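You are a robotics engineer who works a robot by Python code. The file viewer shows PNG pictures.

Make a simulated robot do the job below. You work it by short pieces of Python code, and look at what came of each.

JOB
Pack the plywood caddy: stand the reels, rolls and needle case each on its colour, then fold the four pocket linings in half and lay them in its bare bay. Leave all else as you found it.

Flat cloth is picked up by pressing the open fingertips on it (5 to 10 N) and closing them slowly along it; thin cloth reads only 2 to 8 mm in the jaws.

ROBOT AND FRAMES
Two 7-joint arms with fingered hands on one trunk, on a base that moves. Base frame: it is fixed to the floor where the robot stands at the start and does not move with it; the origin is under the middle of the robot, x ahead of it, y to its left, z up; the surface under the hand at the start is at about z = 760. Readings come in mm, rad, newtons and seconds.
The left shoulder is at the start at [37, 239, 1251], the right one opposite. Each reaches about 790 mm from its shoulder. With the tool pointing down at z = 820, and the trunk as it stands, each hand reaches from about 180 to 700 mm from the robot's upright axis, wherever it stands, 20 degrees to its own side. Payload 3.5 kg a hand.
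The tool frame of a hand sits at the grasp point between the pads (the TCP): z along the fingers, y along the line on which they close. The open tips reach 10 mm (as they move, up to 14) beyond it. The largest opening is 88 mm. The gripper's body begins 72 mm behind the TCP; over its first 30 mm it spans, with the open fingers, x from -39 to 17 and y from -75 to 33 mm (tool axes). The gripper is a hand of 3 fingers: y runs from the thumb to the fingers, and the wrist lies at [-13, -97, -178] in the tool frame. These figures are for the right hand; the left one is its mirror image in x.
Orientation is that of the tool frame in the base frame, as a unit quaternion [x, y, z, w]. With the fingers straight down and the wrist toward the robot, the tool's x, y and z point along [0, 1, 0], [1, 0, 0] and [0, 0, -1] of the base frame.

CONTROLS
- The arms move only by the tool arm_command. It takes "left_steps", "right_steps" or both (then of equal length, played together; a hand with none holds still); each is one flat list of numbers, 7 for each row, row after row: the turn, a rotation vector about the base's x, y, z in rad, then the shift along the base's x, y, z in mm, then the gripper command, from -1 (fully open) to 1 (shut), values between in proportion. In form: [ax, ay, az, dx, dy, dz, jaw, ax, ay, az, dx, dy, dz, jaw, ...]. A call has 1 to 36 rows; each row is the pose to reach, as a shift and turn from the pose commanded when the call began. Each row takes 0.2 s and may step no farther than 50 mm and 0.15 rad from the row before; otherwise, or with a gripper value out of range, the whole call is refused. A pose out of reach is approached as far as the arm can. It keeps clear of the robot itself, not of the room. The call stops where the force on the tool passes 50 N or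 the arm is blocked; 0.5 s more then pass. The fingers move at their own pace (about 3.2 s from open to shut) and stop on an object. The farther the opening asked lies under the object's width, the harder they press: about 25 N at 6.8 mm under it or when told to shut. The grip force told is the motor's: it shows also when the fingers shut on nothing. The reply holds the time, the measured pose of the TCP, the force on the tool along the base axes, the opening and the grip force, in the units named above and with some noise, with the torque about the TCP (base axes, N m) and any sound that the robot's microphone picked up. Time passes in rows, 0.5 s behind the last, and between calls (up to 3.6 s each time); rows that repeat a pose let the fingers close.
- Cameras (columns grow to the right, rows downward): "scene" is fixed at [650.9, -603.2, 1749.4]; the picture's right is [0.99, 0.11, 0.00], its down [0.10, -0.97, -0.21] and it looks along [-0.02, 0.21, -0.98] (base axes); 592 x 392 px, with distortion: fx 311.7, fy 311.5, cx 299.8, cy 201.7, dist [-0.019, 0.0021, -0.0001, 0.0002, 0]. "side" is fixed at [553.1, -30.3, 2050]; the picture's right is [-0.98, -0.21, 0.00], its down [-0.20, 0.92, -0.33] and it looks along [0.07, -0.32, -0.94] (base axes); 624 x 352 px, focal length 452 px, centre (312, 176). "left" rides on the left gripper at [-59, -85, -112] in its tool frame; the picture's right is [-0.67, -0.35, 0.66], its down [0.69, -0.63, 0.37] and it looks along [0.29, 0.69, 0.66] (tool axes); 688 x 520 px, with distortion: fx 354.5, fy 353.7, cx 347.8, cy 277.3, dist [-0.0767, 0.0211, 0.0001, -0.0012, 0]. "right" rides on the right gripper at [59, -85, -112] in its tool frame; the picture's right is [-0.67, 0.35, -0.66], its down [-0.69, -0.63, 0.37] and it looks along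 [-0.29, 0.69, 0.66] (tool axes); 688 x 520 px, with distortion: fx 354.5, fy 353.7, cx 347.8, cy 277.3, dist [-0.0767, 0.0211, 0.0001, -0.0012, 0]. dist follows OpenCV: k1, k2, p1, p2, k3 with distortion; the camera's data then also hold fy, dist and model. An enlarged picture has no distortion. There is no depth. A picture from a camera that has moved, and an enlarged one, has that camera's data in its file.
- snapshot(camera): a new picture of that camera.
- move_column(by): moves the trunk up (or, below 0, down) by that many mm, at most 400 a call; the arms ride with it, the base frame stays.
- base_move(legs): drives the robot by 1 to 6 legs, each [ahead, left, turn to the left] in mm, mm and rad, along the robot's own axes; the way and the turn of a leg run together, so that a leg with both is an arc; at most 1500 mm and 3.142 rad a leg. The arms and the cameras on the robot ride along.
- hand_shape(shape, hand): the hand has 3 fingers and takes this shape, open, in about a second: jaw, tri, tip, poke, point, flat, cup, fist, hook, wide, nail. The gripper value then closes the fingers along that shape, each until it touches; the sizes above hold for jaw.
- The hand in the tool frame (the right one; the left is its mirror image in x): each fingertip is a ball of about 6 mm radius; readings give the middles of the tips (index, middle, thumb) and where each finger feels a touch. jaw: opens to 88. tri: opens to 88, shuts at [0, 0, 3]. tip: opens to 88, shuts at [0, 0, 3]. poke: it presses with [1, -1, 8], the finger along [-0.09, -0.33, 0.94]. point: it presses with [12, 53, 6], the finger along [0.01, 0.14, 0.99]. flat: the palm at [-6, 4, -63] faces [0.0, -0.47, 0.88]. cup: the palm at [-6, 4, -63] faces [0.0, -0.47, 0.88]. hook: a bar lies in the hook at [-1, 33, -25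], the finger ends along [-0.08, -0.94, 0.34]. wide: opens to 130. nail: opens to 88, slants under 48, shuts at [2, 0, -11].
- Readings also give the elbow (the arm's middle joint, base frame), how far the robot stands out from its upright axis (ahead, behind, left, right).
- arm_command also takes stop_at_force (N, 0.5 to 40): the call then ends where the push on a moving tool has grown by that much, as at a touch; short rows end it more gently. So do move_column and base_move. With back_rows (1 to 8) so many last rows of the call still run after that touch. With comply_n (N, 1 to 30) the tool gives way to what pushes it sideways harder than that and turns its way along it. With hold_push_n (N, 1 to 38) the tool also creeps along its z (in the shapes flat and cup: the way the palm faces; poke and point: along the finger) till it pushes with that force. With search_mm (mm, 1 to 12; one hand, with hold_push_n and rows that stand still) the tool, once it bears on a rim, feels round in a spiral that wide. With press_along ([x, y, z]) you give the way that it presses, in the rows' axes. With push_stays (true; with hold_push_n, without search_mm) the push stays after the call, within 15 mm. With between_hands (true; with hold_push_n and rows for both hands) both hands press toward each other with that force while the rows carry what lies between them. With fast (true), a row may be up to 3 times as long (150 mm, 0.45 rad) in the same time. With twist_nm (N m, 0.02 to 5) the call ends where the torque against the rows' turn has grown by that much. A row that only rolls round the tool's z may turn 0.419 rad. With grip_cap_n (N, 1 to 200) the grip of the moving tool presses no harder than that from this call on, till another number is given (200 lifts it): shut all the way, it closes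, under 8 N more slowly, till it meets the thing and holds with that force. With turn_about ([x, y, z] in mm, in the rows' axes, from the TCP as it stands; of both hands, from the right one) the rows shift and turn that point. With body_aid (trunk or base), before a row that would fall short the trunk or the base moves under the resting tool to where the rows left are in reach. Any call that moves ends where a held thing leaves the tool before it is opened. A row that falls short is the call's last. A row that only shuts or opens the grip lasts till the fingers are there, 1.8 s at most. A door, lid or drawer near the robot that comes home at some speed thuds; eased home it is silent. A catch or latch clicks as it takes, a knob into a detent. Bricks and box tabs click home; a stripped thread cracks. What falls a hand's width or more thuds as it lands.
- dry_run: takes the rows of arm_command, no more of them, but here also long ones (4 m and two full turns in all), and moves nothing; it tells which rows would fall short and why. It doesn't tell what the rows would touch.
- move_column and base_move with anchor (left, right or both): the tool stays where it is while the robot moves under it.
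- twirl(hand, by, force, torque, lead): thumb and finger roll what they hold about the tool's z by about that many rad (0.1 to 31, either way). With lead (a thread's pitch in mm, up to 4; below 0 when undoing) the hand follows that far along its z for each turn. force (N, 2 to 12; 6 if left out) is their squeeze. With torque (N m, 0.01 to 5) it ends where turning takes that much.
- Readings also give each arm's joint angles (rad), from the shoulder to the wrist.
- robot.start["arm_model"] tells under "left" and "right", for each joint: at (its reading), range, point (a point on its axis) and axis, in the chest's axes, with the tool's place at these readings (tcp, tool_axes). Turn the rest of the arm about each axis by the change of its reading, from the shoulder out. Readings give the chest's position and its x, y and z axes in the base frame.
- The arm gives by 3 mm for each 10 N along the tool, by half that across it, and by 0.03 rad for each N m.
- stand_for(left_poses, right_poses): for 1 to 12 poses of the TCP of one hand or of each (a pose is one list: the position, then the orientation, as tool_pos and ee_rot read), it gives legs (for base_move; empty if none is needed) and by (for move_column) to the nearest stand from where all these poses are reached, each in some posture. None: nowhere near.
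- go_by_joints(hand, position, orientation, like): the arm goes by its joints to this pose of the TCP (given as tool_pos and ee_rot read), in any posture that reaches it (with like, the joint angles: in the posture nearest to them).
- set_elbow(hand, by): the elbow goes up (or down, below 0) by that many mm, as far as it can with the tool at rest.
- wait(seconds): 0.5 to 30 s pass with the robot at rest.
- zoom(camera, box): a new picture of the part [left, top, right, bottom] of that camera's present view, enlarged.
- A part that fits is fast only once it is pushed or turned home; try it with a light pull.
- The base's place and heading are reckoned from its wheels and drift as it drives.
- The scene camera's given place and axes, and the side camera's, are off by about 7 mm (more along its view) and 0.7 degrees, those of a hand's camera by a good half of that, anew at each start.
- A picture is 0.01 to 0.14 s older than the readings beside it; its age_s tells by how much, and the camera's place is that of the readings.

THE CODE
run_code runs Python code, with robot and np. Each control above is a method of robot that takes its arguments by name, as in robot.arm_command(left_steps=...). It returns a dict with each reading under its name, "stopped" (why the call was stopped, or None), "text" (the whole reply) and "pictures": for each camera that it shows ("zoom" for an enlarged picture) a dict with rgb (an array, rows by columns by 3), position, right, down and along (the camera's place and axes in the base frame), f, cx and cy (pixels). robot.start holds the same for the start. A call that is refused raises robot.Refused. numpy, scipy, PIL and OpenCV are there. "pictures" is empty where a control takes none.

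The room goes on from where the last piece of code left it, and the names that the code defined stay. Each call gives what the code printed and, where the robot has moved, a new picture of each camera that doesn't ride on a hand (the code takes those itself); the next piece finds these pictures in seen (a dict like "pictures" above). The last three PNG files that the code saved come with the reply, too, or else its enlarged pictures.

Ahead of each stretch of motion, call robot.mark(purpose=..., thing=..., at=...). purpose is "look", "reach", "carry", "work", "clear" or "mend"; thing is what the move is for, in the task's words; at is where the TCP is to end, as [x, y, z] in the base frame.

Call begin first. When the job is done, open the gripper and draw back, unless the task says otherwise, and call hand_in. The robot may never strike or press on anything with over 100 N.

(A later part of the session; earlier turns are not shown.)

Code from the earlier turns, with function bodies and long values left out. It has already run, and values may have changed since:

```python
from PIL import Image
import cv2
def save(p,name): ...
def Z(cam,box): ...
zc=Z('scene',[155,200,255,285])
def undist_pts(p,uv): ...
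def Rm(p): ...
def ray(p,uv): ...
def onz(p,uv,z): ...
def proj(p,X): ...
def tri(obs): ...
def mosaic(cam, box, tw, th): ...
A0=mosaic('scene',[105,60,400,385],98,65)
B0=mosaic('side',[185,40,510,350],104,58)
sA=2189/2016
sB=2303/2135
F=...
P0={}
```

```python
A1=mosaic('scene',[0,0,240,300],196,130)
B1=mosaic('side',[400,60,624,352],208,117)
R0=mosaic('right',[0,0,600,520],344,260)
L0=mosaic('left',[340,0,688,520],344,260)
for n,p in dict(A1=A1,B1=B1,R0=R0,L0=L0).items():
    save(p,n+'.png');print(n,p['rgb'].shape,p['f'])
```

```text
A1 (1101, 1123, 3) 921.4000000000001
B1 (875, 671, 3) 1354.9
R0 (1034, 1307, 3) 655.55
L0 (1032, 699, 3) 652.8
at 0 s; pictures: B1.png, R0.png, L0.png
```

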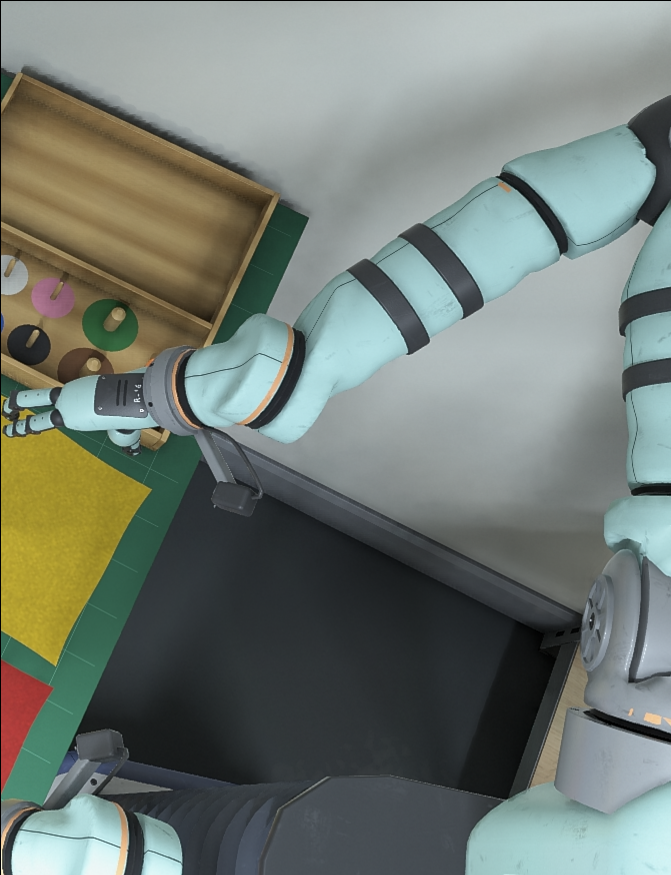

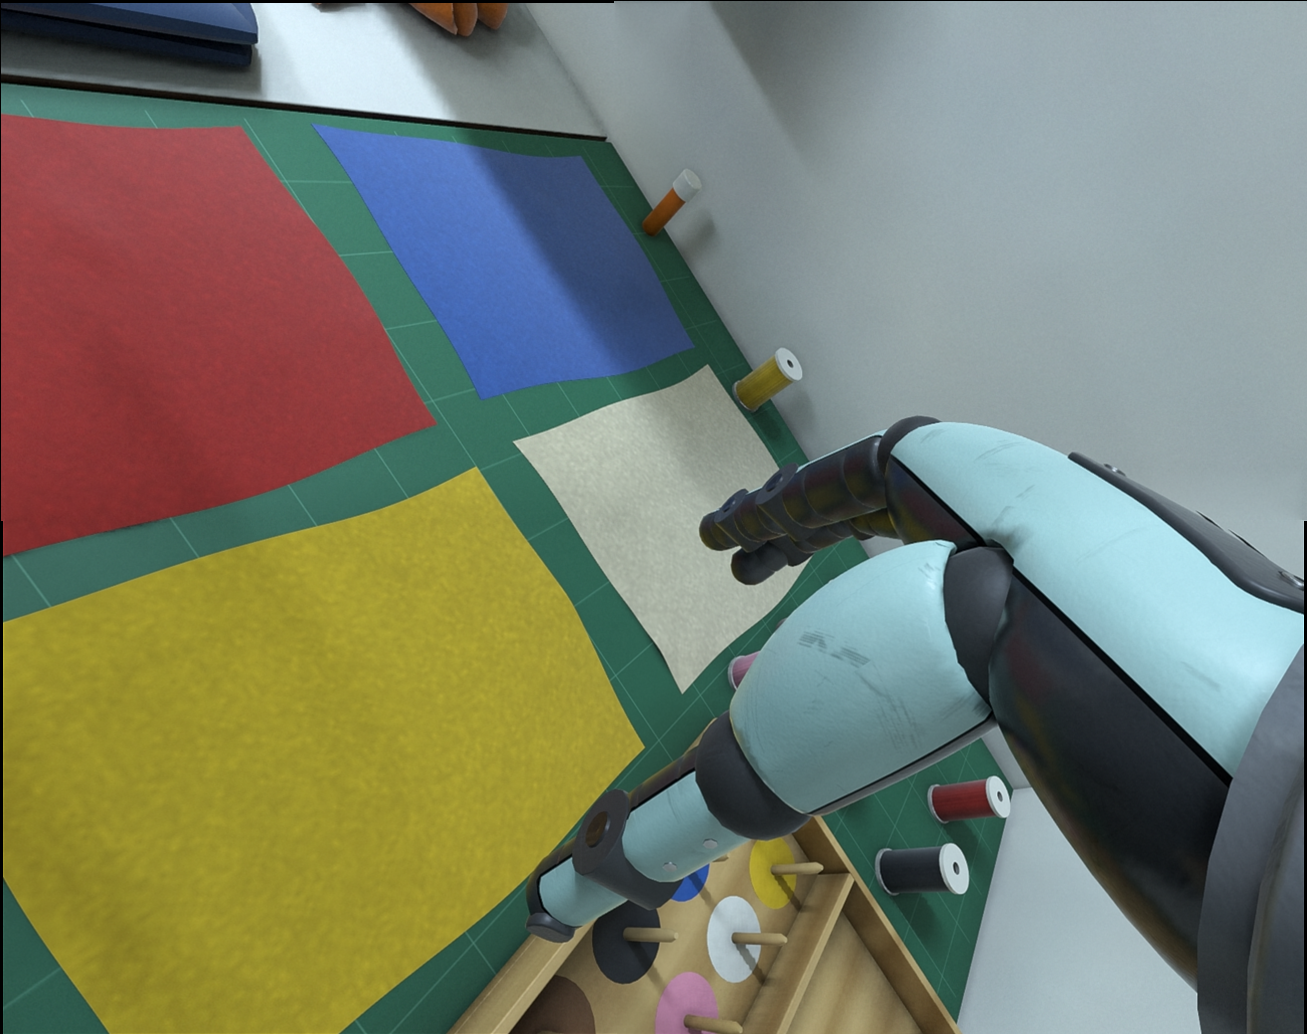

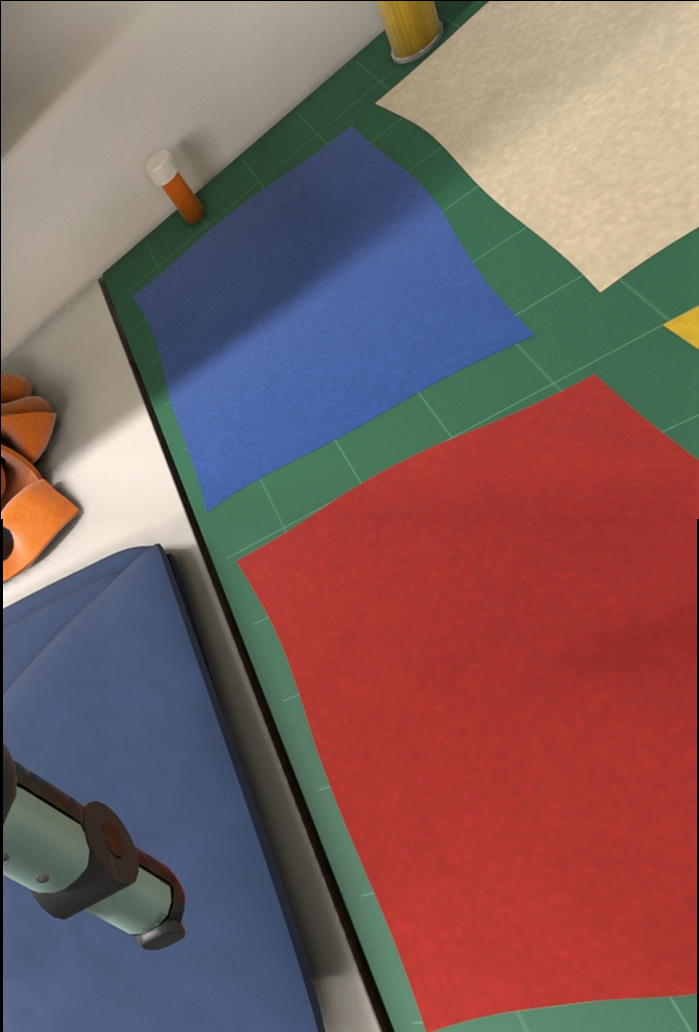

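View /workdir/runs/start0/A1.png

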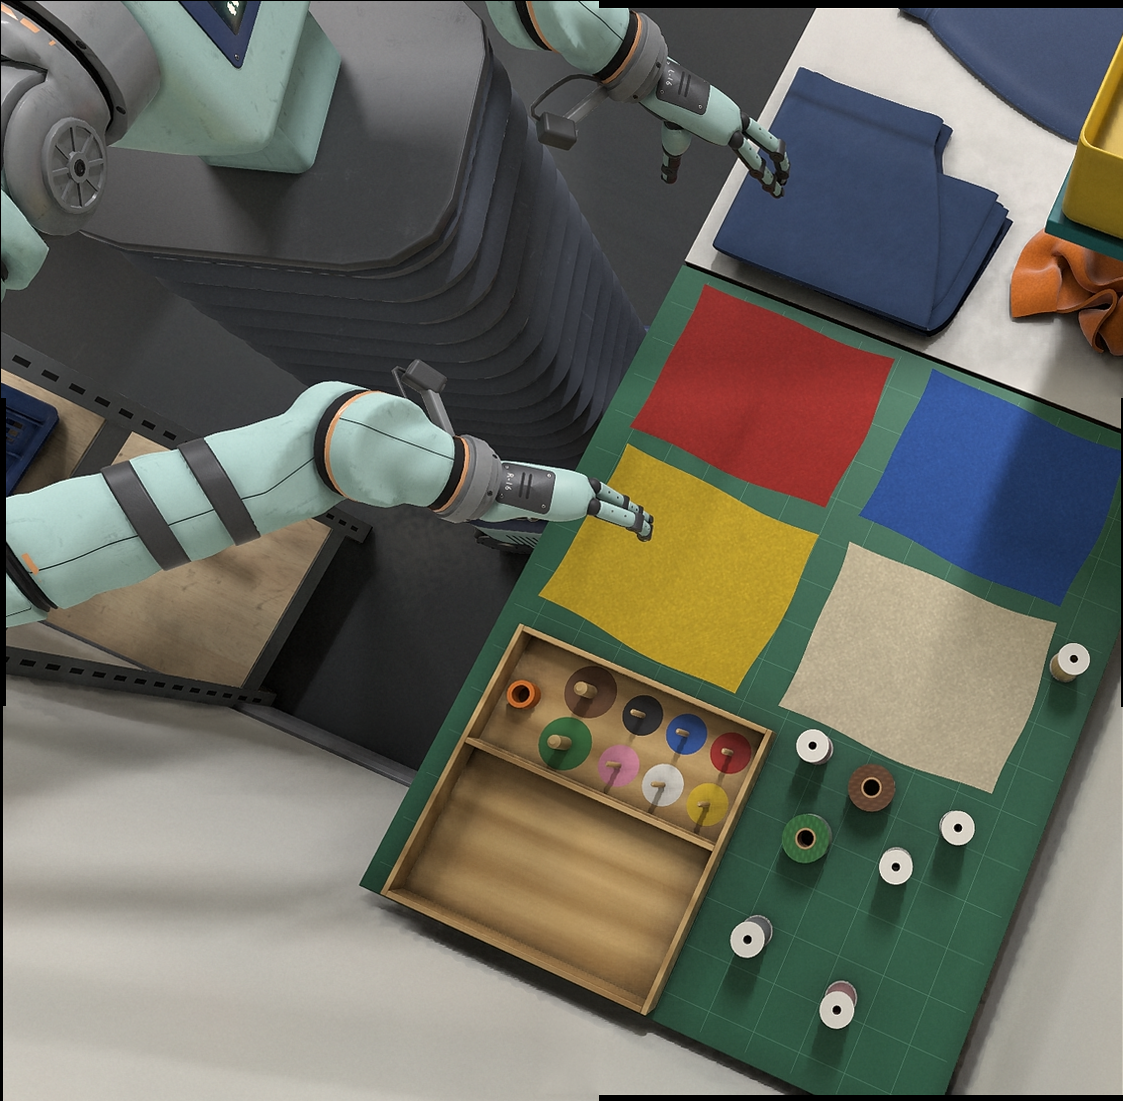

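```python
from scipy.optimize import least_squares
from scipy.spatial.transform import Rotation as Ro
FR={'R_far_l':(243,126),'R_far_r':(436,425),'B_near_l':(312,124),'B_near_r':(481,400),'B_far_r':(695,346),'B_far_l':(583,157),'W_near_l':(513,441),'W_far_l':(709,365),'W_near_r':(682,693),'Y_far_l':(477,466),'Y_far_r':(645,747),'yellow':(790,363),'red':(1000,797),'black':(957,868),'d_yellow':(774,873),'d_white':(734,939)}
FL={'B_far_r':(352,126),'B_far_l':(134,297),'B_near_l':(207,510),'B_near_r':(534,336),'W_far_l':(375,103),'W_near_l':(601,292),'Y_far_l':(663,325),'R_far_r':(596,374),'R_far_l':(238,562)}
OBS=[]  # (camname, pic, feature, uv, sigma)
for k,(a,b) in F.items():
    if k.startswith('C_') or k.startswith('Div') or k=='case': continue
    sg=2.5 if k.startswith('p_') else 1.0
    OBS+= [('scene',A0,k,np.array(a)*sA,sg),('side',B0,k,np.array(b)*sB,sg)]
for k,v in FR.items(): OBS.append(('right',R0,k,np.array(v,float),1.0))
for k,v in FL.items(): OBS.append(('left',L0,k,np.array(v,float),1.0))
CAL={c:np.zeros(6) for c in('scene','side','left','right')}
def cor(p,cam,c=None):
    c=CAL[cam] if c is None else c
    R=Rm(p);R2=R@Ro.from_rotvec(c[3:]).as_matrix()
    q=dict(p);q['position']=np.array(p['position'])+R@c[:3];q['right'],q['down'],q['along']=R2.T;return q
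def group(k):
    if k[:2] in('Y_','R_','B_','W_'): return 'cloth'
    if k[:2] in('T_','G_'): return 'table'
    if k[:2]=='d_': return 'disc'
    if k in('pink','blue','white','black','red','yellow'): return 'reel'
    if k in('brown','green'): return 'roll'
    return None
def BA(OBS,known={},zprior=None,verbose=True):
    names=sorted({o[2] for o in OBS if o[2] not in known});cams=list(CAL);G=['cloth','table','disc','reel','roll']
    X0=[]
    for n in names:
        ob=[(cor(o[1],o[0]),o[3]) for o in OBS if o[2]==n]
        X0.append(tri(ob)[0] if len(ob)>1 else onz(*ob[0],760)[0])
    x0=np.r_[np.concatenate([CAL[c] for c in cams]),[761,760,768,818,800],np.ravel(X0)]
    pics={}
    for o in OBS: pics.setdefault(id(o[1]),[]).append(o)
    def res(x):
        C={c:x[6*i:6*i+6] for i,c in enumerate(cams)};gz=dict(zip(G,x[24:29]));X=dict(zip(names,x[29:].reshape(-1,3)));X.update(known)
        r=[]
        for os_ in pics.values():
            q=cor(os_[0][1],os_[0][0],C[os_[0][0]])
            r.append(((proj(q,[X[o[2]] for o in os_])-np.array([o[3] for o in os_]))/np.array([o[4] for o in os_])[:,None]).ravel())
        for c in cams:
            s=1 if c in('scene','side') else .55
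            r.append(C[c]/(s*np.array([4,4,7,.007,.007,.007])))
        r.append([(X[n][2]-gz[group(n)])/0.3 for n in names if group(n)])
        r.append([(gz['cloth']-gz['table']-1)/1.0])
        if zprior: r.append([(gz['table']-zprior[0])/zprior[1]])
        return np.concatenate(r)
    s=least_squares(res,x0,loss='soft_l1',f_scale=2,x_scale='jac')
    x=s.x
    for i,c in enumerate(cams): CAL[c]=x[6*i:6*i+6]
    X=dict(zip(names,x[29:].reshape(-1,3)))
    if verbose:
        print('cost',s.cost,len(s.fun),dict(zip(G,np.round(x[24:29],1))))
        for c in cams: print(c,CAL[c][:3],np.round(np.degrees(CAL[c][3:]),2).tolist())
        XX=dict(X);XX.update(known)
        for o in OBS:
            e=proj(cor(o[1],o[0]),XX[o[2]])[0]-o[3]
            if np.linalg.norm(e)>2.5*o[4]: print(' big',o[0],o[2],e)
    return X
P=BA(OBS)
for k in P: print(k,P[k])
a1,b1=cor(A1,'scene'),cor(B1,'side')
print('rack posts on floor',onz(a1,[(368,536),(270,698)],0),'baseboard',onz(a1,[(270,705),(415,770)],0),onz(b1,[(200,460),(545,635)],0))
print('wheel',onz(a1,[(480,540),(530,552)],60))
```

```text
cost 24.096786802370314 267 {'cloth': np.float64(758.5), 'table': np.float64(757.5), 'disc': np.float64(766.3), 'reel': np.float64(815.9), 'roll': np.float64(796.4)}
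scene [ 1.6 -8.2 -3.8] [-0.11, -0.06, 0.08]
side [ 0.1 -0.  -0. ] [-0.33, 0.04, -0.15]
left [ 0.2 -0.9 -0.4] [-0.03, -0.14, 0.26]
right [-0.3  1.4  1.3] [-0.14, -0.07, -0.03]
B_far_l [ 859.8 -175.3  758.6]
B_far_r [ 795.4 -362.5  758.5]
B_near_l [626.8 -93.7 758.5]
B_near_r [ 561.8 -281.3  758.4]
R_far_l [581.2 -86.4 758.6]
R_far_r [ 522.8 -276.4  758.4]
R_near_r [ 287.  -202.9  758.6]
T_far_r [ 701.2 -917.3  757.5]
T_near_r [  90.7 -735.3  757.5]
W_far_l [ 793.  -382.   758.6]
W_far_r [ 737.8 -573.1  758.5]
W_near_l [ 555.1 -313.2  758.5]
W_near_r [ 500.2 -503.7  758.6]
Y_far_l [ 520.  -309.   758.5]
Y_far_r [ 451.8 -495.5  758.6]
Y_near_l [ 287.5 -224.   758.6]
Y_near_r [ 219.  -410.5  758.5]
black [ 509.5 -737.3  815.9]
blue [ 702.2 -611.2  815.9]
brown [ 611.4 -580.6  796.4]
d_black [ 358.3 -530.4  766.3]
d_blue [ 408.  -545.4  766.3]
d_green [ 280.9 -568.6  766.3]
d_pink [ 341.6 -585.9  766.3]
d_red [ 457.6 -560.4  766.3]
d_white [ 391.2 -600.7  766.2]
d_yellow [ 440.7 -616.   766.3]
green [ 551.  -637.8  796.4]
p_black [ 358.7 -530.7  802.4]
p_blue [ 408.3 -545.5  802.1]
p_brown [ 298.8 -512.2  796.3]
p_green [ 281.6 -569.1  796.8]
p_pink [ 342.  -586.1  802. ]
p_red [ 457.8 -560.6  800.4]
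p_white [ 391.9 -601.   801.7]
p_yellow [ 441.3 -615.7  801.2]
pink [ 548.5 -546.   815.9]
red [ 603.  -791.4  815.9]
white [ 644.9 -654.7  815.9]
yellow [ 805.1 -429.6  815.8]
rack posts on floor [[-469.5 -186.4   -0. ]
 [-583.  -522.     0. ]] baseboard [[-579.7 -535.1   -0. ]
 [-278.1 -626.3    0. ]] [[ -45.6 -696.6    0. ]
 [-576.7 -536.6    0. ]]
wheel [[-216.1 -185.8   60. ]
 [-116.4 -199.2   60. ]]
at 0 s; pictures: none, as the robot has not moved
```

```python
TH=np.arctan2(-917.3+735.3,701.2-90.7);print(np.degrees(TH))
U=np.array([np.cos(TH),np.sin(TH),0]);V=np.array([-np.sin(TH),np.cos(TH),0]);ZZ=np.array([0,0,1.])
def uv(X): X=np.array(X,float);return np.stack([X@U,X@V,X[...,2]],-1)
def W(u,v,z): return U*u+V*v+ZZ*z
a0,b0,r0,l0=cor(A0,'scene'),cor(B0,'side'),cor(R0,'right'),cor(L0,'left')
for k in P: print(k,uv(P[k]))
for k in F:
    if k not in P:
        X,e=tri([(a0,np.array(F[k][0])*sA),(b0,np.array(F[k][1])*sB)]);print(k,X,uv(X),e)
X,e=tri([(a0,np.array((1529,592))*sA),(b0,np.array((181,1012))*sB),(r0,(690,180)),(l0,(159,163))]);P['case']=X;print('case',X,uv(X),e)
X,e=tri([(a0,np.array((1346,61))*sA),(b0,np.array((330,1333))*sB)]);print('shelf',X,uv(X),e)
def Rdown(yaw):
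    # fingers down, tool y at heading yaw
    y=np.array([np.cos(yaw),np.sin(yaw),0]);z=-ZZ;return np.c_[np.cross(y,z),y,z]
def Q(R): return Ro.from_matrix(R).as_quat()
def pose(p,R): return [float(a) for a in list(p)+list(Q(R))]
for k in ['case','yellow','blue','red','black','pink','d_red','d_green']:
    p=P[k].copy();p[2]=805
    for h in('right','left'):
        yaw=np.arctan2(p[1]+(239 if h=='right' else -239),p[0])
        r=robot.stand_for(**{h+'_poses':[pose(p,Rdown(yaw))]})
        print(k,h,r if r is None else {a:b for a,b in r.items() if a not in('pictures','text','stopped')})
```

```text
-16.600176303190555
B_far_l [874.   77.6 758.6]
B_far_r [ 865.8 -120.2  758.5]
B_near_l [627.4  89.3 758.5]
B_near_r [ 618.7 -109.1  758.4]
R_far_l [581.6  83.3 758.6]
R_far_r [ 580.  -115.5  758.4]
R_near_r [ 333.  -112.4  758.6]
T_far_r [ 934.1 -678.7  757.5]
T_near_r [ 297.  -678.7  757.5]
W_far_l [ 869.1 -139.6  758.6]
W_far_r [ 870.7 -338.4  758.5]
W_near_l [ 621.4 -141.5  758.5]
W_near_r [ 623.3 -339.8  758.6]
Y_far_l [ 586.6 -147.6  758.5]
Y_far_r [ 574.6 -345.8  758.6]
Y_near_l [ 339.5 -132.5  758.6]
Y_near_r [ 327.1 -330.8  758.5]
black [ 698.9 -561.   815.9]
blue [ 847.6 -385.1  815.9]
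brown [ 751.8 -381.8  796.4]
d_black [ 494.9 -406.   766.3]
d_blue [ 546.8 -406.1  766.3]
d_green [ 431.7 -464.7  766.3]
d_pink [ 494.7 -463.9  766.3]
d_red [ 598.6 -406.3  766.3]
d_white [ 546.6 -463.9  766.2]
d_yellow [ 598.3 -464.4  766.3]
green [ 710.3 -453.8  796.4]
p_black [ 495.4 -406.1  802.4]
p_blue [ 547.1 -406.1  802.1]
p_brown [ 432.6 -405.5  796.3]
p_green [ 432.4 -464.9  796.8]
p_pink [ 495.2 -464.   802. ]
p_red [ 598.9 -406.4  800.4]
p_white [ 547.2 -463.9  801.7]
p_yellow [ 598.8 -463.9  801.2]
pink [ 681.6 -366.5  815.9]
red [ 803.9 -586.1  815.9]
white [ 805.1 -443.2  815.9]
yellow [ 894.3 -181.6  815.8]
case [ 869.1 -258.9  821.4] [906.9   0.2 821.4] [0.020587176403282666, 0.020587176403132127]
C_far_l [ 502.4 -533.   769.7] [ 633.8 -367.2  769.7] [0.3011365516056805, 0.30113655160567093]
C_far_r [ 415.9 -821.6  789.7] [ 633.3 -668.5  789.7] [0.47574374604726194, 0.4757437460472728]
C_near_r [ 135.4 -735.4  795.5] [ 339.8 -666.1  795.5] [0.040645053089184084, 0.04064505308917392]
Div_far [ 458.8 -657.4  792.4] [ 627.5 -498.9  792.4] [0.7088395518316752, 0.7088395518316222]
Div_near [ 189.  -576.9  794.1] [ 346.  -498.9  794.1] [0.014141671955230847, 0.014141671955288836]
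case [ 869.3 -258.   820.3] [906.7   1.1 820.3] [0.5456289778920889, 1.1052642561872597, 1.7529347873331635, 0.16268928496447627]
shelf [ 716.1 -104.1 1065.9] [ 716.   104.8 1065.9] [0.806813942101408, 0.8068139421013302]
case right {'legs': [[75.0, 0.0, 0.0], [0.0, 0.0, 0.262]], 'by': -300.0}
case left {'legs': [[75.0, -150.0, 0.0], [0.0, 0.0, -1.047]], 'by': -200.0}
yellow right {'legs': [[75.0, -75.0, 0.0], [0.0, 0.0, 0.524]], 'by': -200.0}
yellow left {'legs': [[75.0, -150.0, 0.0], [0.0, 0.0, -1.047]], 'by': -200.0}
blue right {'legs': [[75.0, -225.0, 0.0]], 'by': -200.0}
blue left {'legs': [[75.0, -375.0, 0.0], [0.0, 0.0, -0.524]], 'by': -200.0}
red right {'legs': [[75.0, -225.0, 0.0]], 'by': -200.0}
red left {'legs': [[75.0, -225.0, 0.0], [0.0, 0.0, -1.571]], 'by': -200.0}
black right {'legs': [[75.0, -75.0, 0.0]], 'by': -200.0}
black left {'legs': [[75.0, -450.0, 0.0], [0.0, 0.0, -0.262]], 'by': -200.0}
pink right {'legs': [], 'by': -200.0}
pink left {'legs': [[75.0, -375.0, 0.0]], 'by': -200.0}
d_red right {'legs': [], 'by': -100.0}
d_red left {'legs': [[75.0, -300.0, 0.0]], 'by': -200.0}
d_green right {'legs': [], 'by': 0.0}
d_green left {'legs': [[-75.0, -300.0, 0.0]], 'by': -200.0}
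at 0 s; pictures: scene, side
```

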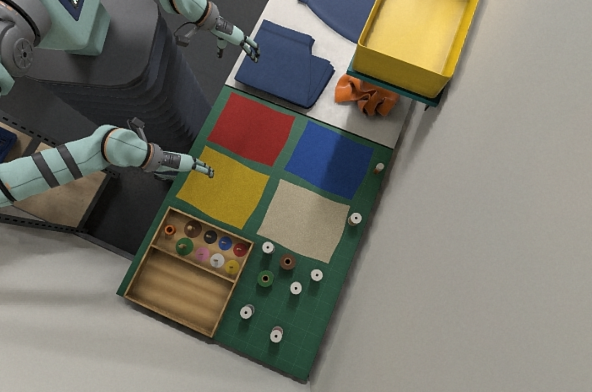

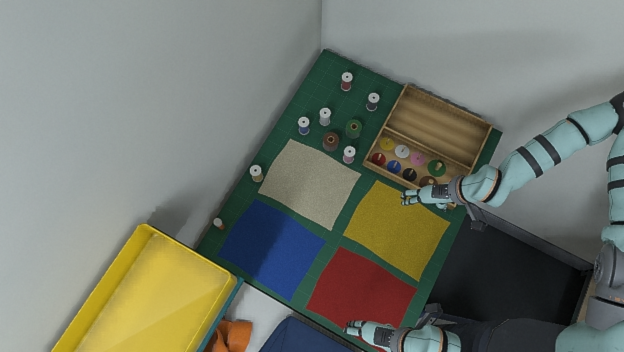

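```python
AM=robot.start['arm_model']
S=robot.start
def Rq(q): return Ro.from_quat(q).as_matrix()
def fk(h,q,full=False):
    m=AM[h];R=np.eye(3);t=np.zeros(3);pts=[];axs=[]
    for i in range(7):
        a=np.array(m['axis'][i]);a=a/np.linalg.norm(a);p=np.array(m['point'][i])
        pts.append(R@p+t);axs.append(R@a)
        Ri=Ro.from_rotvec(a*(q[i]-m['at'][i])).as_matrix()
        t=t+R@(p-Ri@p);R=R@Ri
    T=R@np.array(m['tcp'])+t;Rt=R@np.array(m['tool_axes']).T
    return (T,Rt,np.array(pts),np.array(axs)) if full else (T,Rt)
for h in('left','right'):
    T,Rt,pts,axs=fk(h,np.zeros(7),True);print(h,T,'\n',pts,'\n',np.round(axs,2).tolist(),np.round(Rt,2).tolist())
for d in (600,700,750,800,850,900):
    tgt=np.array([d,-239,805.]);cur=np.array(S['right_tool_pos'])
    r=robot.dry_run(right_steps=[0,0,0]+list(tgt-cur)+[-1]);print(d,r['text'])
print(r.keys())
a1,b1=cor(A1,'scene'),cor(B1,'side')
for a,b in [((457,205),(275,815)),((400,258),(330,777)),((345,265),(390,775))]:
    print(tri([(a1,a),(b1,b)]))
```

```text
left [   9.7  228.7 -786.7] 
 [[  38.2  175.4    0.8]
 [  38.2  242.8    0.6]
 [  38.3  242.7  -89.7]
 [  67.5  242.2 -300.4]
 [  38.7  242.1 -392. ]
 [  39.   241.7 -586.3]
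 [  39.1  241.6 -641.4]] 
 [[0.0, -0.96, -0.29], [1.0, -0.0, 0.0], [-0.0, 0.0, 1.0], [-0.0, -1.0, 0.0], [-0.0, 0.0, 1.0], [-0.0, -0.87, 0.5], [-0.0, 0.0, 1.0]] [[0.0, 0.8, -0.6], [1.0, -0.0, -0.0], [-0.0, -0.6, -0.8]]
right [   9.6 -226.7 -785.8] 
 [[  38.1 -170.6    1.5]
 [  38.2 -238.     1.6]
 [  38.2 -238.2  -88.7]
 [  67.4 -238.6 -299.5]
 [  38.6 -238.7 -391. ]
 [  38.9 -239.1 -585.4]
 [  39.  -239.1 -640.4]] 
 [[-0.0, -0.95, 0.3], [-1.0, 0.0, -0.0], [0.0, -0.0, -1.0], [-0.0, -1.0, 0.0], [0.0, -0.0, -1.0], [0.0, -0.87, -0.5], [0.0, -0.0, -1.0]] [[0.0, 0.8, -0.6], [1.0, -0.0, -0.0], [-0.0, -0.6, -0.8]]
600 every row is in reach
right fingertips at the last pose, as now bent (base frame): [[648.0, -233.0, 805.0], [649.0, -247.0, 804.0], [549.0, -238.0, 806.0]]
700 right hand would fall short: row 1 (row 1: the arm is stretched; short by 35.0 mm and 0.0 rad; the last pose is in reach with the trunk moved by -150.0 mm; with body_aid the robot looks for a place from which the rows are in reach)
right fingertips at the last pose, as now bent (base frame): [[748.0, -233.0, 805.0], [749.0, -247.0, 804.0], [649.0, -238.0, 806.0]]
750 right hand would fall short: row 1 (row 1: the arm is stretched; short by 83.0 mm and 0.0 rad; the last pose is in reach with the trunk moved by -200.0 mm; with body_aid the robot looks for a place from which the rows are in reach)
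right fingertips at the last pose, as now bent (base frame): [[798.0, -233.0, 805.0], [799.0, -247.0, 804.0], [699.0, -238.0, 806.0]]
800 right hand would fall short: row 1 (row 1: the arm is stretched; short by 131.0 mm and 0.0 rad; the last pose is in reach with the trunk moved by -300.0 mm; with body_aid the robot looks for a place from which the rows are in reach)
right fingertips at the last pose, as now bent (base frame): [[848.0, -233.0, 805.0], [849.0, -247.0, 804.0], [749.0, -238.0, 806.0]]
850 right hand would fall short: row 1 (row 1: the arm is stretched; short by 179.0 mm and 0.0 rad; the last pose is in reach with the trunk moved by -300.0 mm; with body_aid the robot looks for a place from which the rows are in reach)
right fingertips at the last pose, as now bent (base frame): [[898.0, -233.0, 805.0], [899.0, -247.0, 804.0], [799.0, -238.0, 806.0]]
900 right hand would fall short: row 1 (row 1: the arm is stretched; short by 228.0 mm and 0.0 rad; no clear posture reaches the last pose from here; it does with the base 100.0 mm ahead and 0.0 to the left and the trunk moved by -300.0; with body_aid the robot looks for a place from which the rows are in reach)
right fingertips at the last pose, as now bent (base frame): [[948.0, -233.0, 805.0], [949.0, -247.0, 804.0], [849.0, -238.0, 806.0]]
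dict_keys(['stopped', 'text', 'right hand would fall short', 'right fingertips at the last pose, as now bent (base frame)', 'pictures'])
(array([ 180.7, -110.8, 1017.8]), [8.72199890606321, 8.72199890606316])
(array([ 126.2, -150.6,  987.3]), [3.498221267829959, 3.49822126783012])
(array([  79.6, -162.5,  987. ]), [0.9615534883820812, 0.9615534883820618])
at 0 s; pictures: scene, side
```

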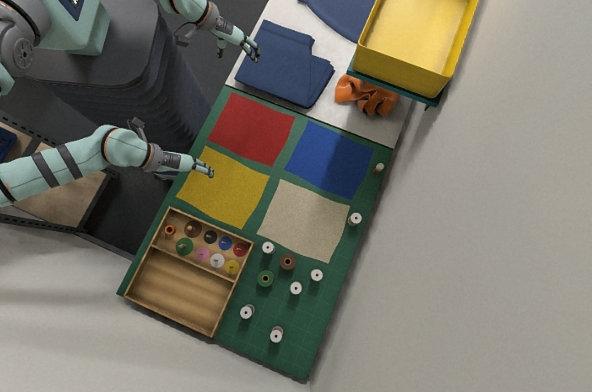

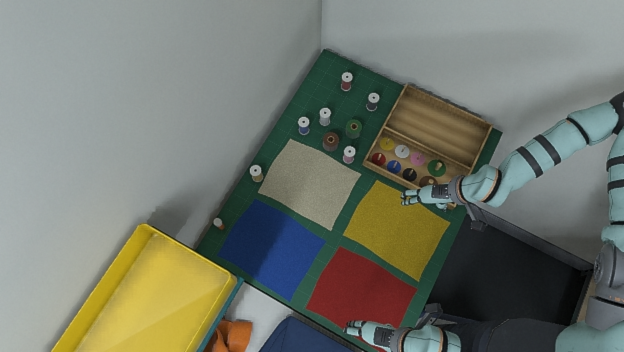

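```python
import re,time
t0=time.time()
cur=np.array(S['right_tool_pos'])
def lvl(d,z):
    r=robot.dry_run(right_steps=[0,0,0]+list(np.array([d,-239,z])-cur)+[-1]);t=r['text']
    if 'every row' in t: return 0
    m=re.search(r'in reach with the trunk moved by (-?[\d.]+)',t)
    return float(m.group(1)) if m else -999
for z in (805,600):
    out=[]
    for d in range(660 if z==805 else 500,901,20):
        out.append((d,lvl(d,z)))
        if time.time()-t0>100: break
    print(z,out)
print(time.time()-t0)
```

```text
805 [(660, 0), (680, -100.0), (700, -150.0), (720, -150.0), (740, -200.0), (760, -200.0), (780, -250.0), (800, -300.0), (820, -250.0), (840, -300.0), (860, -999), (880, -999), (900, -999)]
600 [(500, -50.0), (520, -100.0), (540, -100.0), (560, -100.0), (580, -150.0), (600, -150.0), (620, -150.0), (640, -200.0), (660, -200.0), (680, -200.0), (700, -200.0), (720, -250.0), (740, -250.0), (760, -300.0), (780, -300.0), (800, -300.0), (820, -300.0), (840, -300.0), (860, -999), (880, -999), (900, -999)]
9.537274599075317
at 0 s; pictures: scene, side
```

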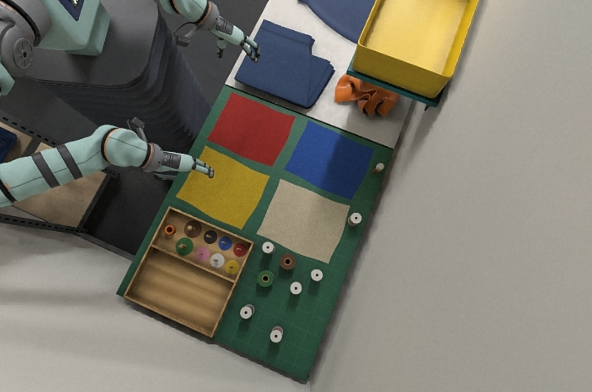

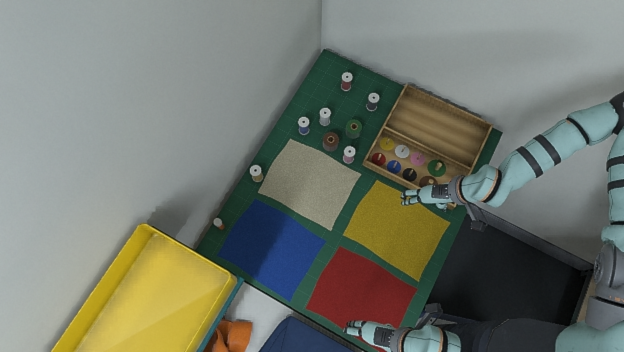

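```python
for z in (150,200,250,300):
    print(z,'A corner',onz(a0,np.array([(603,262),(275,622),(415,625)])*sA,z).tolist().__repr__()[:0],onz(a0,np.array([(603,262),(275,622),(415,625)])*sA,z)[:,:2].ravel(),'B',onz(b0,np.array([(1320,1505),(1640,1568)])*sB,z)[:,:2].ravel())
top=[(487,20),(490,60),(458,205),(440,228),(400,258),(345,265),(130,250),(85,235)]
print(onz(a1,top,987))
from PIL import ImageDraw
def draw(p,polys,name,crop=None,scale=1,col=(255,0,255)):
    im=Image.fromarray(p['rgb']).copy()
    if scale!=1: im=im.resize((int(im.width*scale),int(im.height*scale)),Image.BICUBIC)
    d=ImageDraw.Draw(im)
    for pl in polys:
        q=(proj(p,pl)+.5)*scale-.5
        if len(q)==1: x,y=q[0];d.line([x-4,y,x+4,y],fill=col);d.line([x,y-4,x,y+4],fill=col)
        else: d.line([tuple(a) for a in q],fill=col)
    if crop: im=im.crop([int(c*scale) for c in crop])
    im.save(name)
def rr(x0,x1,hw,c,z): return [(x1,hw-c,z),(x1,-hw+c,z),(x1-c,-hw,z),(x0+c,-hw,z),(x0,-hw+c,z)]
draw(a1,[rr(-200,200,180,60,z) for z in (300,550,760,987)],'t1.png',crop=(0,0,800,700))
draw(b0,[rr(-200,200,180,60,z) for z in (300,550,760,987)],'t2.png',crop=(1300,1300,2303,1873))
```

```text
150 A corner  [  61.9  239.3 -194.9 -175.7  -57.7 -164.4] B [ 132.3 -206.3  -98.9 -211.7]
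200 A corner  [  80.3  213.3 -168.5 -188.8  -35.6 -177.8] B [ 143.4 -201.7  -81.8 -206.9]
250 A corner  [  98.7  187.2 -142.1 -201.9  -13.5 -191.3] B [ 154.4 -197.   -64.6 -202.2]
300 A corner  [ 117.   161.2 -115.7 -215.     8.6 -204.7] B [ 165.5 -192.4  -47.5 -197.4]
[[ 158.1  115.9  987. ]
 [ 170.2   70.7  987. ]
 [ 172.1  -89.8  987. ]
 [ 160.3 -115.4  987. ]
 [ 129.9 -150.   987. ]
 [  80.8 -162.4  987. ]
 [-122.  -168.   987. ]
 [-168.3 -157.2  987. ]]
at 0 s; pictures: t1.png, t2.png
```

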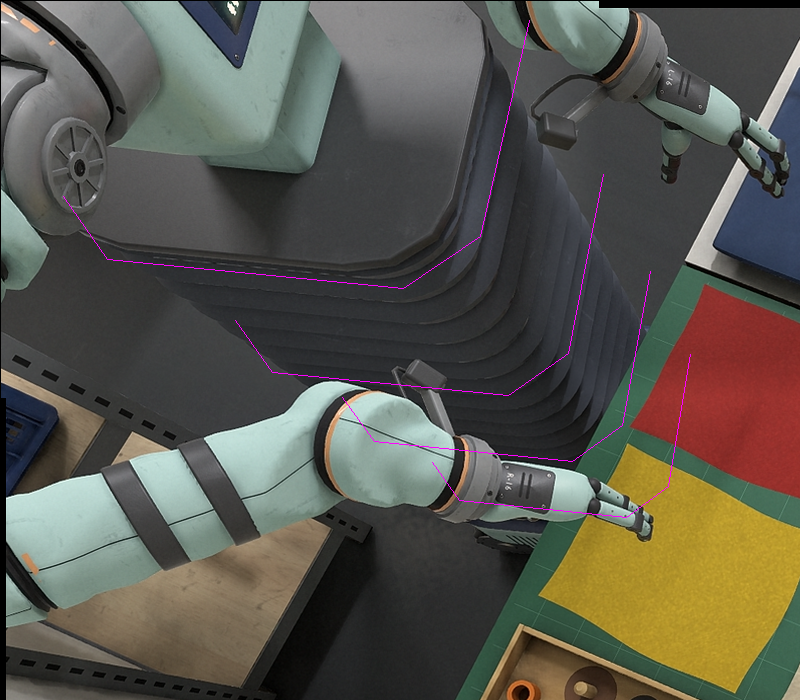

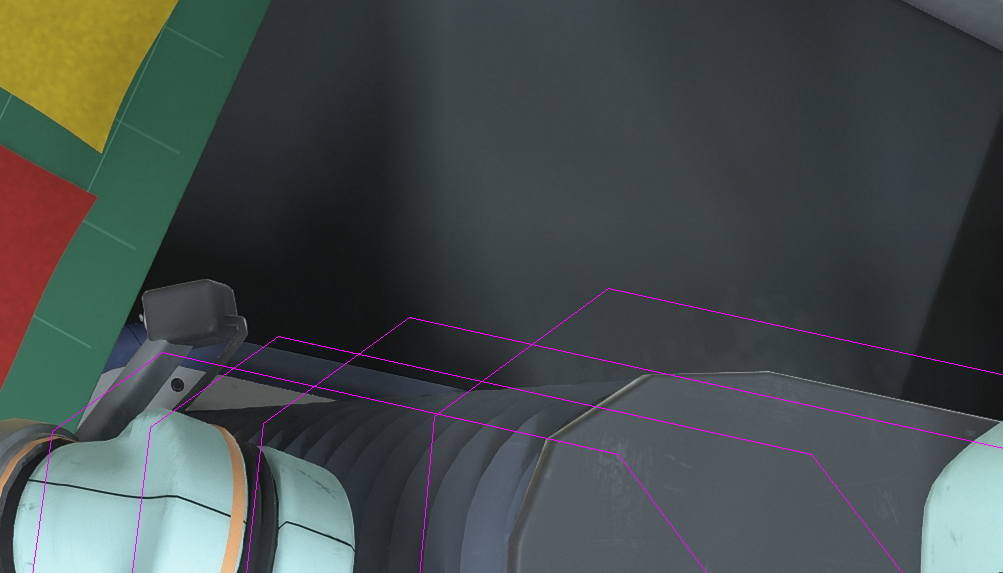

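```python
def show(r,keys=None):
    print(r['text'])
robot.mark(purpose='reach',thing='reels, rolls and needle case',at=[float(a) for a in S['right_tool_pos']])
r=robot.move_column(by=-265,anchor='both');show(r);S=r
```

```text
clock: 0.9
left_tool_pos: [426.4, -58.4, 1018.6]
left_ee_rot: [0.707, 0.707, 0.0, -0.001]
left_wrist_force: [0.3, -0.6, -0.8]
left_wrist_torque: [0.1, -0.01, 0.04]
left_finger_gap: 87.5
left_grasp_force: 0.0
left_shape: jaw
left_fingertips: [[-4.9, 49.4, 1.2], [9.0, 49.8, 2.7], [0.5, -50.2, 0.6]]
left_joint angles: [0.707, -0.195, -0.597, 1.819, 0.771, -2.545, 1.73]
left_elbow: [213.0, 142.0, 1012.0]
left hand out of reach, approached as far as the arm can: row 1
right_tool_pos: [343.9, -377.8, 977.9]
right_ee_rot: [0.706, 0.708, -0.001, -0.002]
right_wrist_force: [0.4, -0.3, 0.6]
right_wrist_torque: [0.15, 0.01, 0.02]
right_finger_gap: 87.8
right_grasp_force: 0.0
right_shape: jaw
right_fingertips: [[5.0, 48.4, 1.8], [-9.4, 49.8, 2.7], [0.5, -50.2, 1.2]]
right_joint angles: [-0.374, 1.787, -0.024, 2.34, 0.965, -0.82, 1.381]
right_elbow: [40.0, -537.0, 1293.0]
trunk travel left (down, up): [-312.0, 142.0]
robot x, y, heading: [-2.3, 1.8, -0.009]
stands out: [490.0, 230.0, 310.0, 610.0]
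chest position: [-11.6, -2.4, 1237.4]
chest axes: [[0.9984, 0.0001, -0.0563], [0.0, 1.0, 0.0019], [0.0563, -0.0019, 0.9984]]
at 1 s; pictures: scene, side
```

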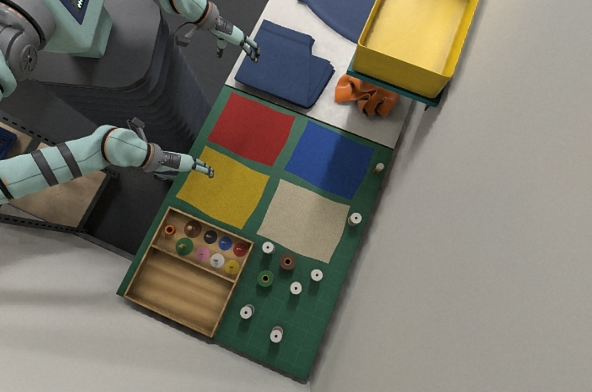

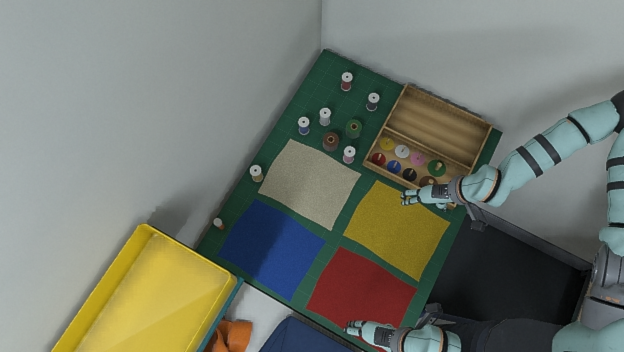

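```python
def chest(S): return np.array(S['chest position'],float),Ro.from_matrix(np.array(S['chest axes']).T).as_matrix()
def fkw(h,q,C):
    T,Rt,pts,axs=fk(h,q,True);c,Rc=C
    return Rc@T+c,Rc@Rt,pts@Rc.T+c,axs@Rc.T
LIM=np.array(AM['right']['range'])
def ik(h,p,R,C,q0,it=60,bias=None,kb=0.0):
    q=np.array(q0,float)
    for i in range(it):
        T,Rt,pts,axs=fkw(h,q,C)
        e=np.r_[(p-T)/300,Ro.from_matrix(R@Rt.T).as_rotvec()]
        J=np.r_[np.cross(axs,T-pts).T/300,axs.T]
        Jp=J.T@np.linalg.inv(J@J.T+1e-4*np.eye(6))
        dq=Jp@e
        if bias is not None and i<it-10: dq+=(np.eye(7)-Jp@J)@(kb*(bias-q))
        elif np.linalg.norm(e)<1e-4: break
        n=np.abs(dq).max()
        if n>.3: dq*=.3/n
        q=np.clip(q+dq,LIM[:,0]+.03,LIM[:,1]-.03)
    T,Rt,pts,axs=fkw(h,q,C)
    return q,np.linalg.norm(p-T)+300*np.linalg.norm(Ro.from_matrix(R@Rt.T).as_rotvec())
def cur(h): return np.array(S[h+'_tool_pos'],float),Rq(S[h+'_ee_rot'])
for h in('left','right'):
    T,Rt,pts,_=fkw(h,S[h+'_joint angles'],chest(S));print(T,cur(h)[0],pts[3],S[h+'_elbow'])
def jaw(w): return float(np.clip(1-2*w/88.,-1,1))
from scipy.spatial.transform import Slerp
def smooth_path(keys,vmax=42.,wmax=.125,blend=35.,acc=14.,v0=0.,v1=0.):
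    """keys: list of lists [(p,R,g) per hand]; returns rows of the same form, corners rounded, eased"""
    nh=len(keys[0])
    def seglen(a,b): return max(max(np.linalg.norm(a[j][0]-b[j][0]),vmax/wmax*np.linalg.norm(Ro.from_matrix(b[j][1]@a[j][1].T).as_rotvec())) for j in range(nh))
    L=np.r_[0,np.cumsum([max(seglen(a,b),1e-3) for a,b in zip(keys,keys[1:])])]
    n=max(int(L[-1]),8);s=np.linspace(0,L[-1],n+1);ds=s[1]
    dense=[]
    for j in range(nh):
        qs=[Q(k[j][1]) for k in keys]
        qd=Slerp(L,Ro.from_quat(qs))(np.clip(s,0,L[-1])).as_quat()
        for i in range(1,len(qd)):
            if qd[i]@qd[i-1]<0: qd[i]*=-1
        D=np.c_[np.stack([np.interp(s,L,[k[j][0][a] for k in keys]) for a in range(3)],1),qd,np.interp(s,L,[k[j][2] for k in keys])]
        w=int(min(blend/ds,n//2-1))
        if w>0:
            pad=np.r_[2*D[0]-D[w:0:-1],D,2*D[-1]-D[-2:-w-2:-1]]
            ker=np.hanning(2*w+1);ker/=ker.sum()
            D=np.stack([np.convolve(pad[:,a],ker,'valid') for a in range(8)],1)
        dense.append(D)
    v=np.minimum(vmax,np.minimum(np.sqrt(v0**2+2*acc*(s+.5*ds)),np.sqrt(v1**2+2*acc*(L[-1]-s+.5*ds))))
    t=np.r_[0,np.cumsum(ds/(.5*(v[1:]+v[:-1])))];N=max(int(np.ceil(t[-1])),1)
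    ss=np.interp(np.linspace(0,t[-1],N+1)[1:],t,s)
    rows=[]
    for x in ss:
        row=[]
        for D in dense:
            d=np.array([np.interp(x,s,D[:,a]) for a in range(8)]);row.append((d[:3],Rq(d[3:7]),float(np.clip(d[7],-1,1))))
        rows.append(row)
    return rows
CMD={h:[*cur(h),-1.] for h in('left','right')}
def steps(h,rows,j=0):
    p0,R0_=CMD[h][0],CMD[h][1];out=[]
    for row in rows:
        p,R,g=row[j];out+=list(Ro.from_matrix(R@R0_.T).as_rotvec())+list(p-p0)+[g]
    return [float(a) for a in out]
def simulate(h,rows,j=0,C=None,q=None,every=3):
    C=C or chest(S);q=np.array(S[h+'_joint angles']) if q is None else q
    for i,row in enumerate(rows):
        q,e=ik(h,row[j][0],row[j][1],C,q)
        if i%every==0 or i==len(rows)-1 or e>1:
            print(i,'tcp',uv(row[j][0]),'elbow',uv(fkw(h,q,C)[2][3]),np.round(q,2).tolist(),'ERR %.0f'%e if e>1 else '')
    return q
def Rot(ax,deg): return Ro.from_rotvec(np.array(ax,float)/np.linalg.norm(ax)*np.radians(deg)).as_matrix()
pl=np.array([440,320,1180.]);Rl=Rot([0,1,0],-25)@Rdown(0)
rowsL=smooth_path([[tuple(CMD['left'])],[(np.array([440,220,1040.]),Rot([0,1,0],-12)@Rdown(0),-1)],[(pl,Rl,-1)]],blend=120)
simulate('left',rowsL);print(len(rowsL),robot.dry_run(left_steps=steps('left',rowsL))['text'])
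```

```text
[ 425.2  -55.8 1020.2] [ 426.4  -58.4 1018.6] [ 212.7  142.  1011.8] [213.0, 142.0, 1012.0]
[ 342.6 -375.6  980.3] [ 343.9 -377.8  977.9] [  39.8 -536.8 1292.6] [40.0, -537.0, 1293.0]
0 tcp [ 423.    75.3 1019.4] elbow [ 161.8  203.2 1009.4] [0.7, -0.17, -0.6, 1.84, 0.78, -2.54, 1.72] 
3 tcp [ 399.9  169.1 1026.8] elbow [132.1 265.2 986.3] [0.58, 0.03, -0.49, 2.12, 0.86, -2.54, 1.6] 
6 tcp [ 371.7  283.7 1037.4] elbow [ 80.5 359.7 985. ] [0.46, 0.35, -0.29, 2.33, 0.97, -2.33, 1.41] 
9 tcp [ 348.   372.6 1093.9] elbow [  47.3  418.9 1008.3] [0.41, 0.55, 0.03, 2.42, 1.17, -2.2, 1.24] 
12 tcp [ 331.9  426.9 1172. ] elbow [  48.9  455.9 1043.2] [0.48, 0.68, 0.29, 2.41, 1.39, -2.2, 1.18] 
13 tcp [ 330.2  432.4 1180. ] elbow [  49.1  459.3 1047. ] [0.49, 0.69, 0.31, 2.4, 1.41, -2.2, 1.17] 
14 every row is in reach
left fingertips at the last pose, as now bent (base frame): [[485.0, 316.0, 1200.0], [486.0, 330.0, 1200.0], [395.0, 321.0, 1159.0]]
at 1 s; pictures: scene, side
```

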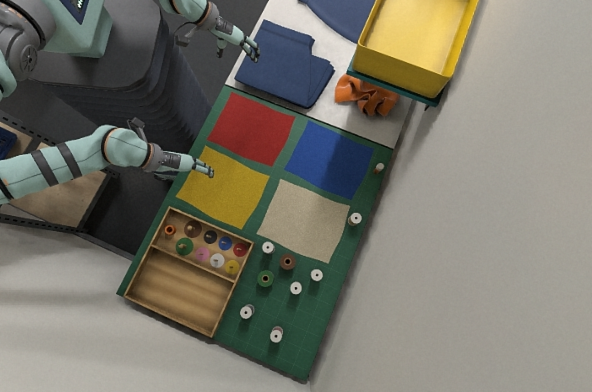

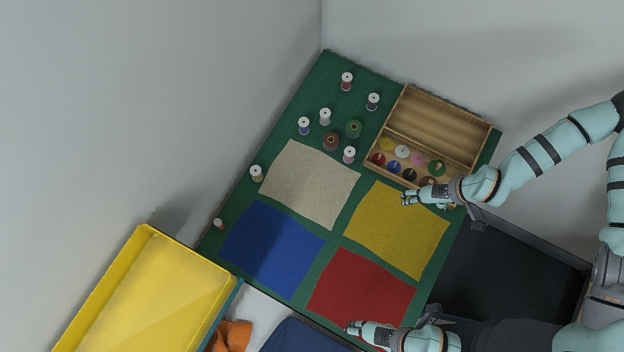

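```python
def brief(r,hands=('right',)):
    s='t=%.1f stopped=%s'%(r['clock'],r['stopped'])
    for h in hands:
        s+='\n %s tcp(uvz) %s cmd %s F(uvz) %s gap %s grip %s elbow %s q %s tips %s'%(h,uv(r[h+'_tool_pos']),uv(CMD[h][0]),uv(r[h+'_wrist_force']),r[h+'_finger_gap'],r[h+'_grasp_force'],uv(r[h+'_elbow']),r[h+'_joint angles'],r[h+'_fingertips'])
    std=('clock','left_','right_','trunk','robot x','stands out','chest')
    for l in r['text'].split('\n'):
        if not l.startswith(std) or 'touch' in l or 'mean' in l: s+='\n  >> '+l
    print(s)
def run(rows,hands=('right',),quiet=False,**kw):
    global S
    for i in range(0,len(rows),36):
        ch=rows[i:i+36]
        r=robot.arm_command(**{h+'_steps':steps(h,ch,j) for j,h in enumerate(hands)},**kw);S=r
        for j,h in enumerate(hands):
            if r['stopped'] or 'out of reach' in r['text'] or kw.get('hold_push_n') or kw.get('comply_n'): CMD[h]=[*cur(h),ch[-1][j][2]]
            else: CMD[h]=[ch[-1][j][0].copy(),ch[-1][j][1].copy(),ch[-1][j][2]]
        if r['stopped']: break
    if not quiet: brief(r,hands)
    return r
def mark(purpose,thing,p): robot.mark(purpose=purpose,thing=thing,at=[float(round(a,1)) for a in p])
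pl=np.array([490,330,1180.]);pr=np.array([500,-400,940.])
Rr=Rdown(np.radians(-10))
rows=smooth_path([[tuple(CMD['left']),tuple(CMD['right'])],[(np.array([460,200,1060.]),Rot([0,1,0],-12)@Rdown(0),-1),(np.array([440,-392,955.]),Rdown(np.radians(-6)),-.8)],[(pl,Rl,-1),(pr,Rr,jaw(68))]],blend=120)
d=robot.dry_run(left_steps=steps('left',rows,0),right_steps=steps('right',rows,1));print(d['text'])
simulate('right',rows,1)
if 'every row' in d['text']:
    mark('reach','rolls',pr)
    run(rows,('left','right'))
    r=robot.move_column(by=-255,anchor='right');S=r;show(r)
```

```text
every row is in reach
left fingertips at the last pose, as now bent (base frame): [[535.0, 326.0, 1200.0], [536.0, 340.0, 1200.0], [445.0, 331.0, 1159.0]]
right fingertips at the last pose, as now bent (base frame): [[548.0, -403.0, 939.0], [547.0, -417.0, 939.0], [450.0, -390.0, 940.0]]
0 tcp [ 441.  -263.3  977.1] elbow [ 193.6 -503.7 1285.9] [-0.29, 1.77, -0.11, 2.32, 0.98, -0.83, 1.36] 
3 tcp [ 475.5 -258.3  968.9] elbow [ 207.4 -503.2 1233.2] [0.01, 1.59, -0.3, 2.22, 1.09, -0.99, 1.26] 
6 tcp [ 518.2 -252.2  958.7] elbow [ 231.5 -488.9 1189.9] [0.21, 1.44, -0.41, 2.07, 1.13, -1.11, 1.21] 
9 tcp [ 558.7 -246.   948.7] elbow [ 256.3 -468.2 1160.6] [0.35, 1.31, -0.47, 1.92, 1.13, -1.18, 1.17] 
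12 tcp [ 590.2 -241.   940.8] elbow [ 275.9 -448.7 1143.3] [0.44, 1.22, -0.51, 1.79, 1.12, -1.21, 1.15] 
13 tcp [ 593.4 -240.5  940. ] elbow [ 277.9 -446.6 1141.8] [0.45, 1.21, -0.52, 1.77, 1.12, -1.21, 1.14] 
t=4.9 stopped=None
 left tcp(uvz) [ 374.5  457.4 1181.4] cmd [ 375.3  456.2 1180. ] F(uvz) [-1.1 -0.5 -1. ] gap 87.5 grip 0.1 elbow [  43.8  486.8 1080. ] q [0.525, 0.841, 0.197, 2.22, 1.29, -1.913, 1.073] tips [[-4.9, 49.4, 1.2], [9.0, 49.8, 2.7], [0.5, -50.2, 0.6]]
 right tcp(uvz) [ 592.  -239.9  941.1] cmd [ 593.4 -240.5  940. ] F(uvz) [-1.3 -0.3 -0.7] gap 25.2 grip 0.1 elbow [ 275.7 -448.9 1143. ] q [0.442, 1.22, -0.506, 1.794, 1.122, -1.216, 1.152] tips [[4.2, 23.6, 7.6], [-8.5, 30.3, 3.4], [0.2, -14.4, 2.2]]
  >> left joints allow a turn about the tool's z of: [2.618, -0.698]
  >> right joints allow a turn about the tool's z of: [1.396, -4.712]
clock: 8.0
left_tool_pos: [488.7, 330.9, 1031.8]
left_ee_rot: [0.69, 0.69, 0.153, 0.153]
left_wrist_force: [-1.3, 1.1, -0.7]
left_wrist_torque: [0.02, -0.24, -0.03]
left_finger_gap: 87.5
left_grasp_force: 0.0
left_shape: jaw
left_fingertips: [[-4.9, 49.4, 1.2], [9.0, 49.8, 2.7], [0.5, -50.2, 0.6]]
left_joint angles: [0.559, 0.969, 0.363, 2.389, 1.468, -2.002, 1.225]
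left_elbow: [203.0, 479.0, 930.0]
right_tool_pos: [498.8, -398.7, 942.4]
right_ee_rot: [0.765, 0.643, 0.003, 0.001]
right_wrist_force: [0.2, 1.2, -0.6]
right_wrist_torque: [-0.11, 0.01, -0.11]
right_finger_gap: 70.7
right_grasp_force: 0.0
right_shape: jaw
right_fingertips: [[5.2, 38.7, 5.2], [-9.0, 38.6, 3.7], [-0.1, -40.8, 2.2]]
right_joint angles: [0.478, 1.719, -0.168, 2.061, 1.607, -1.311, 1.26]
right_elbow: [145.1, -533.0, 1120.0]
right hand out of reach, approached as far as the arm can: row 1
trunk travel left (down, up): [-162.0, 292.0]
robot x, y, heading: [-2.3, 1.8, -0.009]
stands out: [560.0, 230.0, 560.0, 600.0]
chest position: [39.8, -0.3, 1081.8]
chest axes: [[0.9745, 0.0001, -0.2245], [0.0, 1.0, 0.0003], [0.2245, -0.0003, 0.9745]]
at 8 s; pictures: scene, side
```

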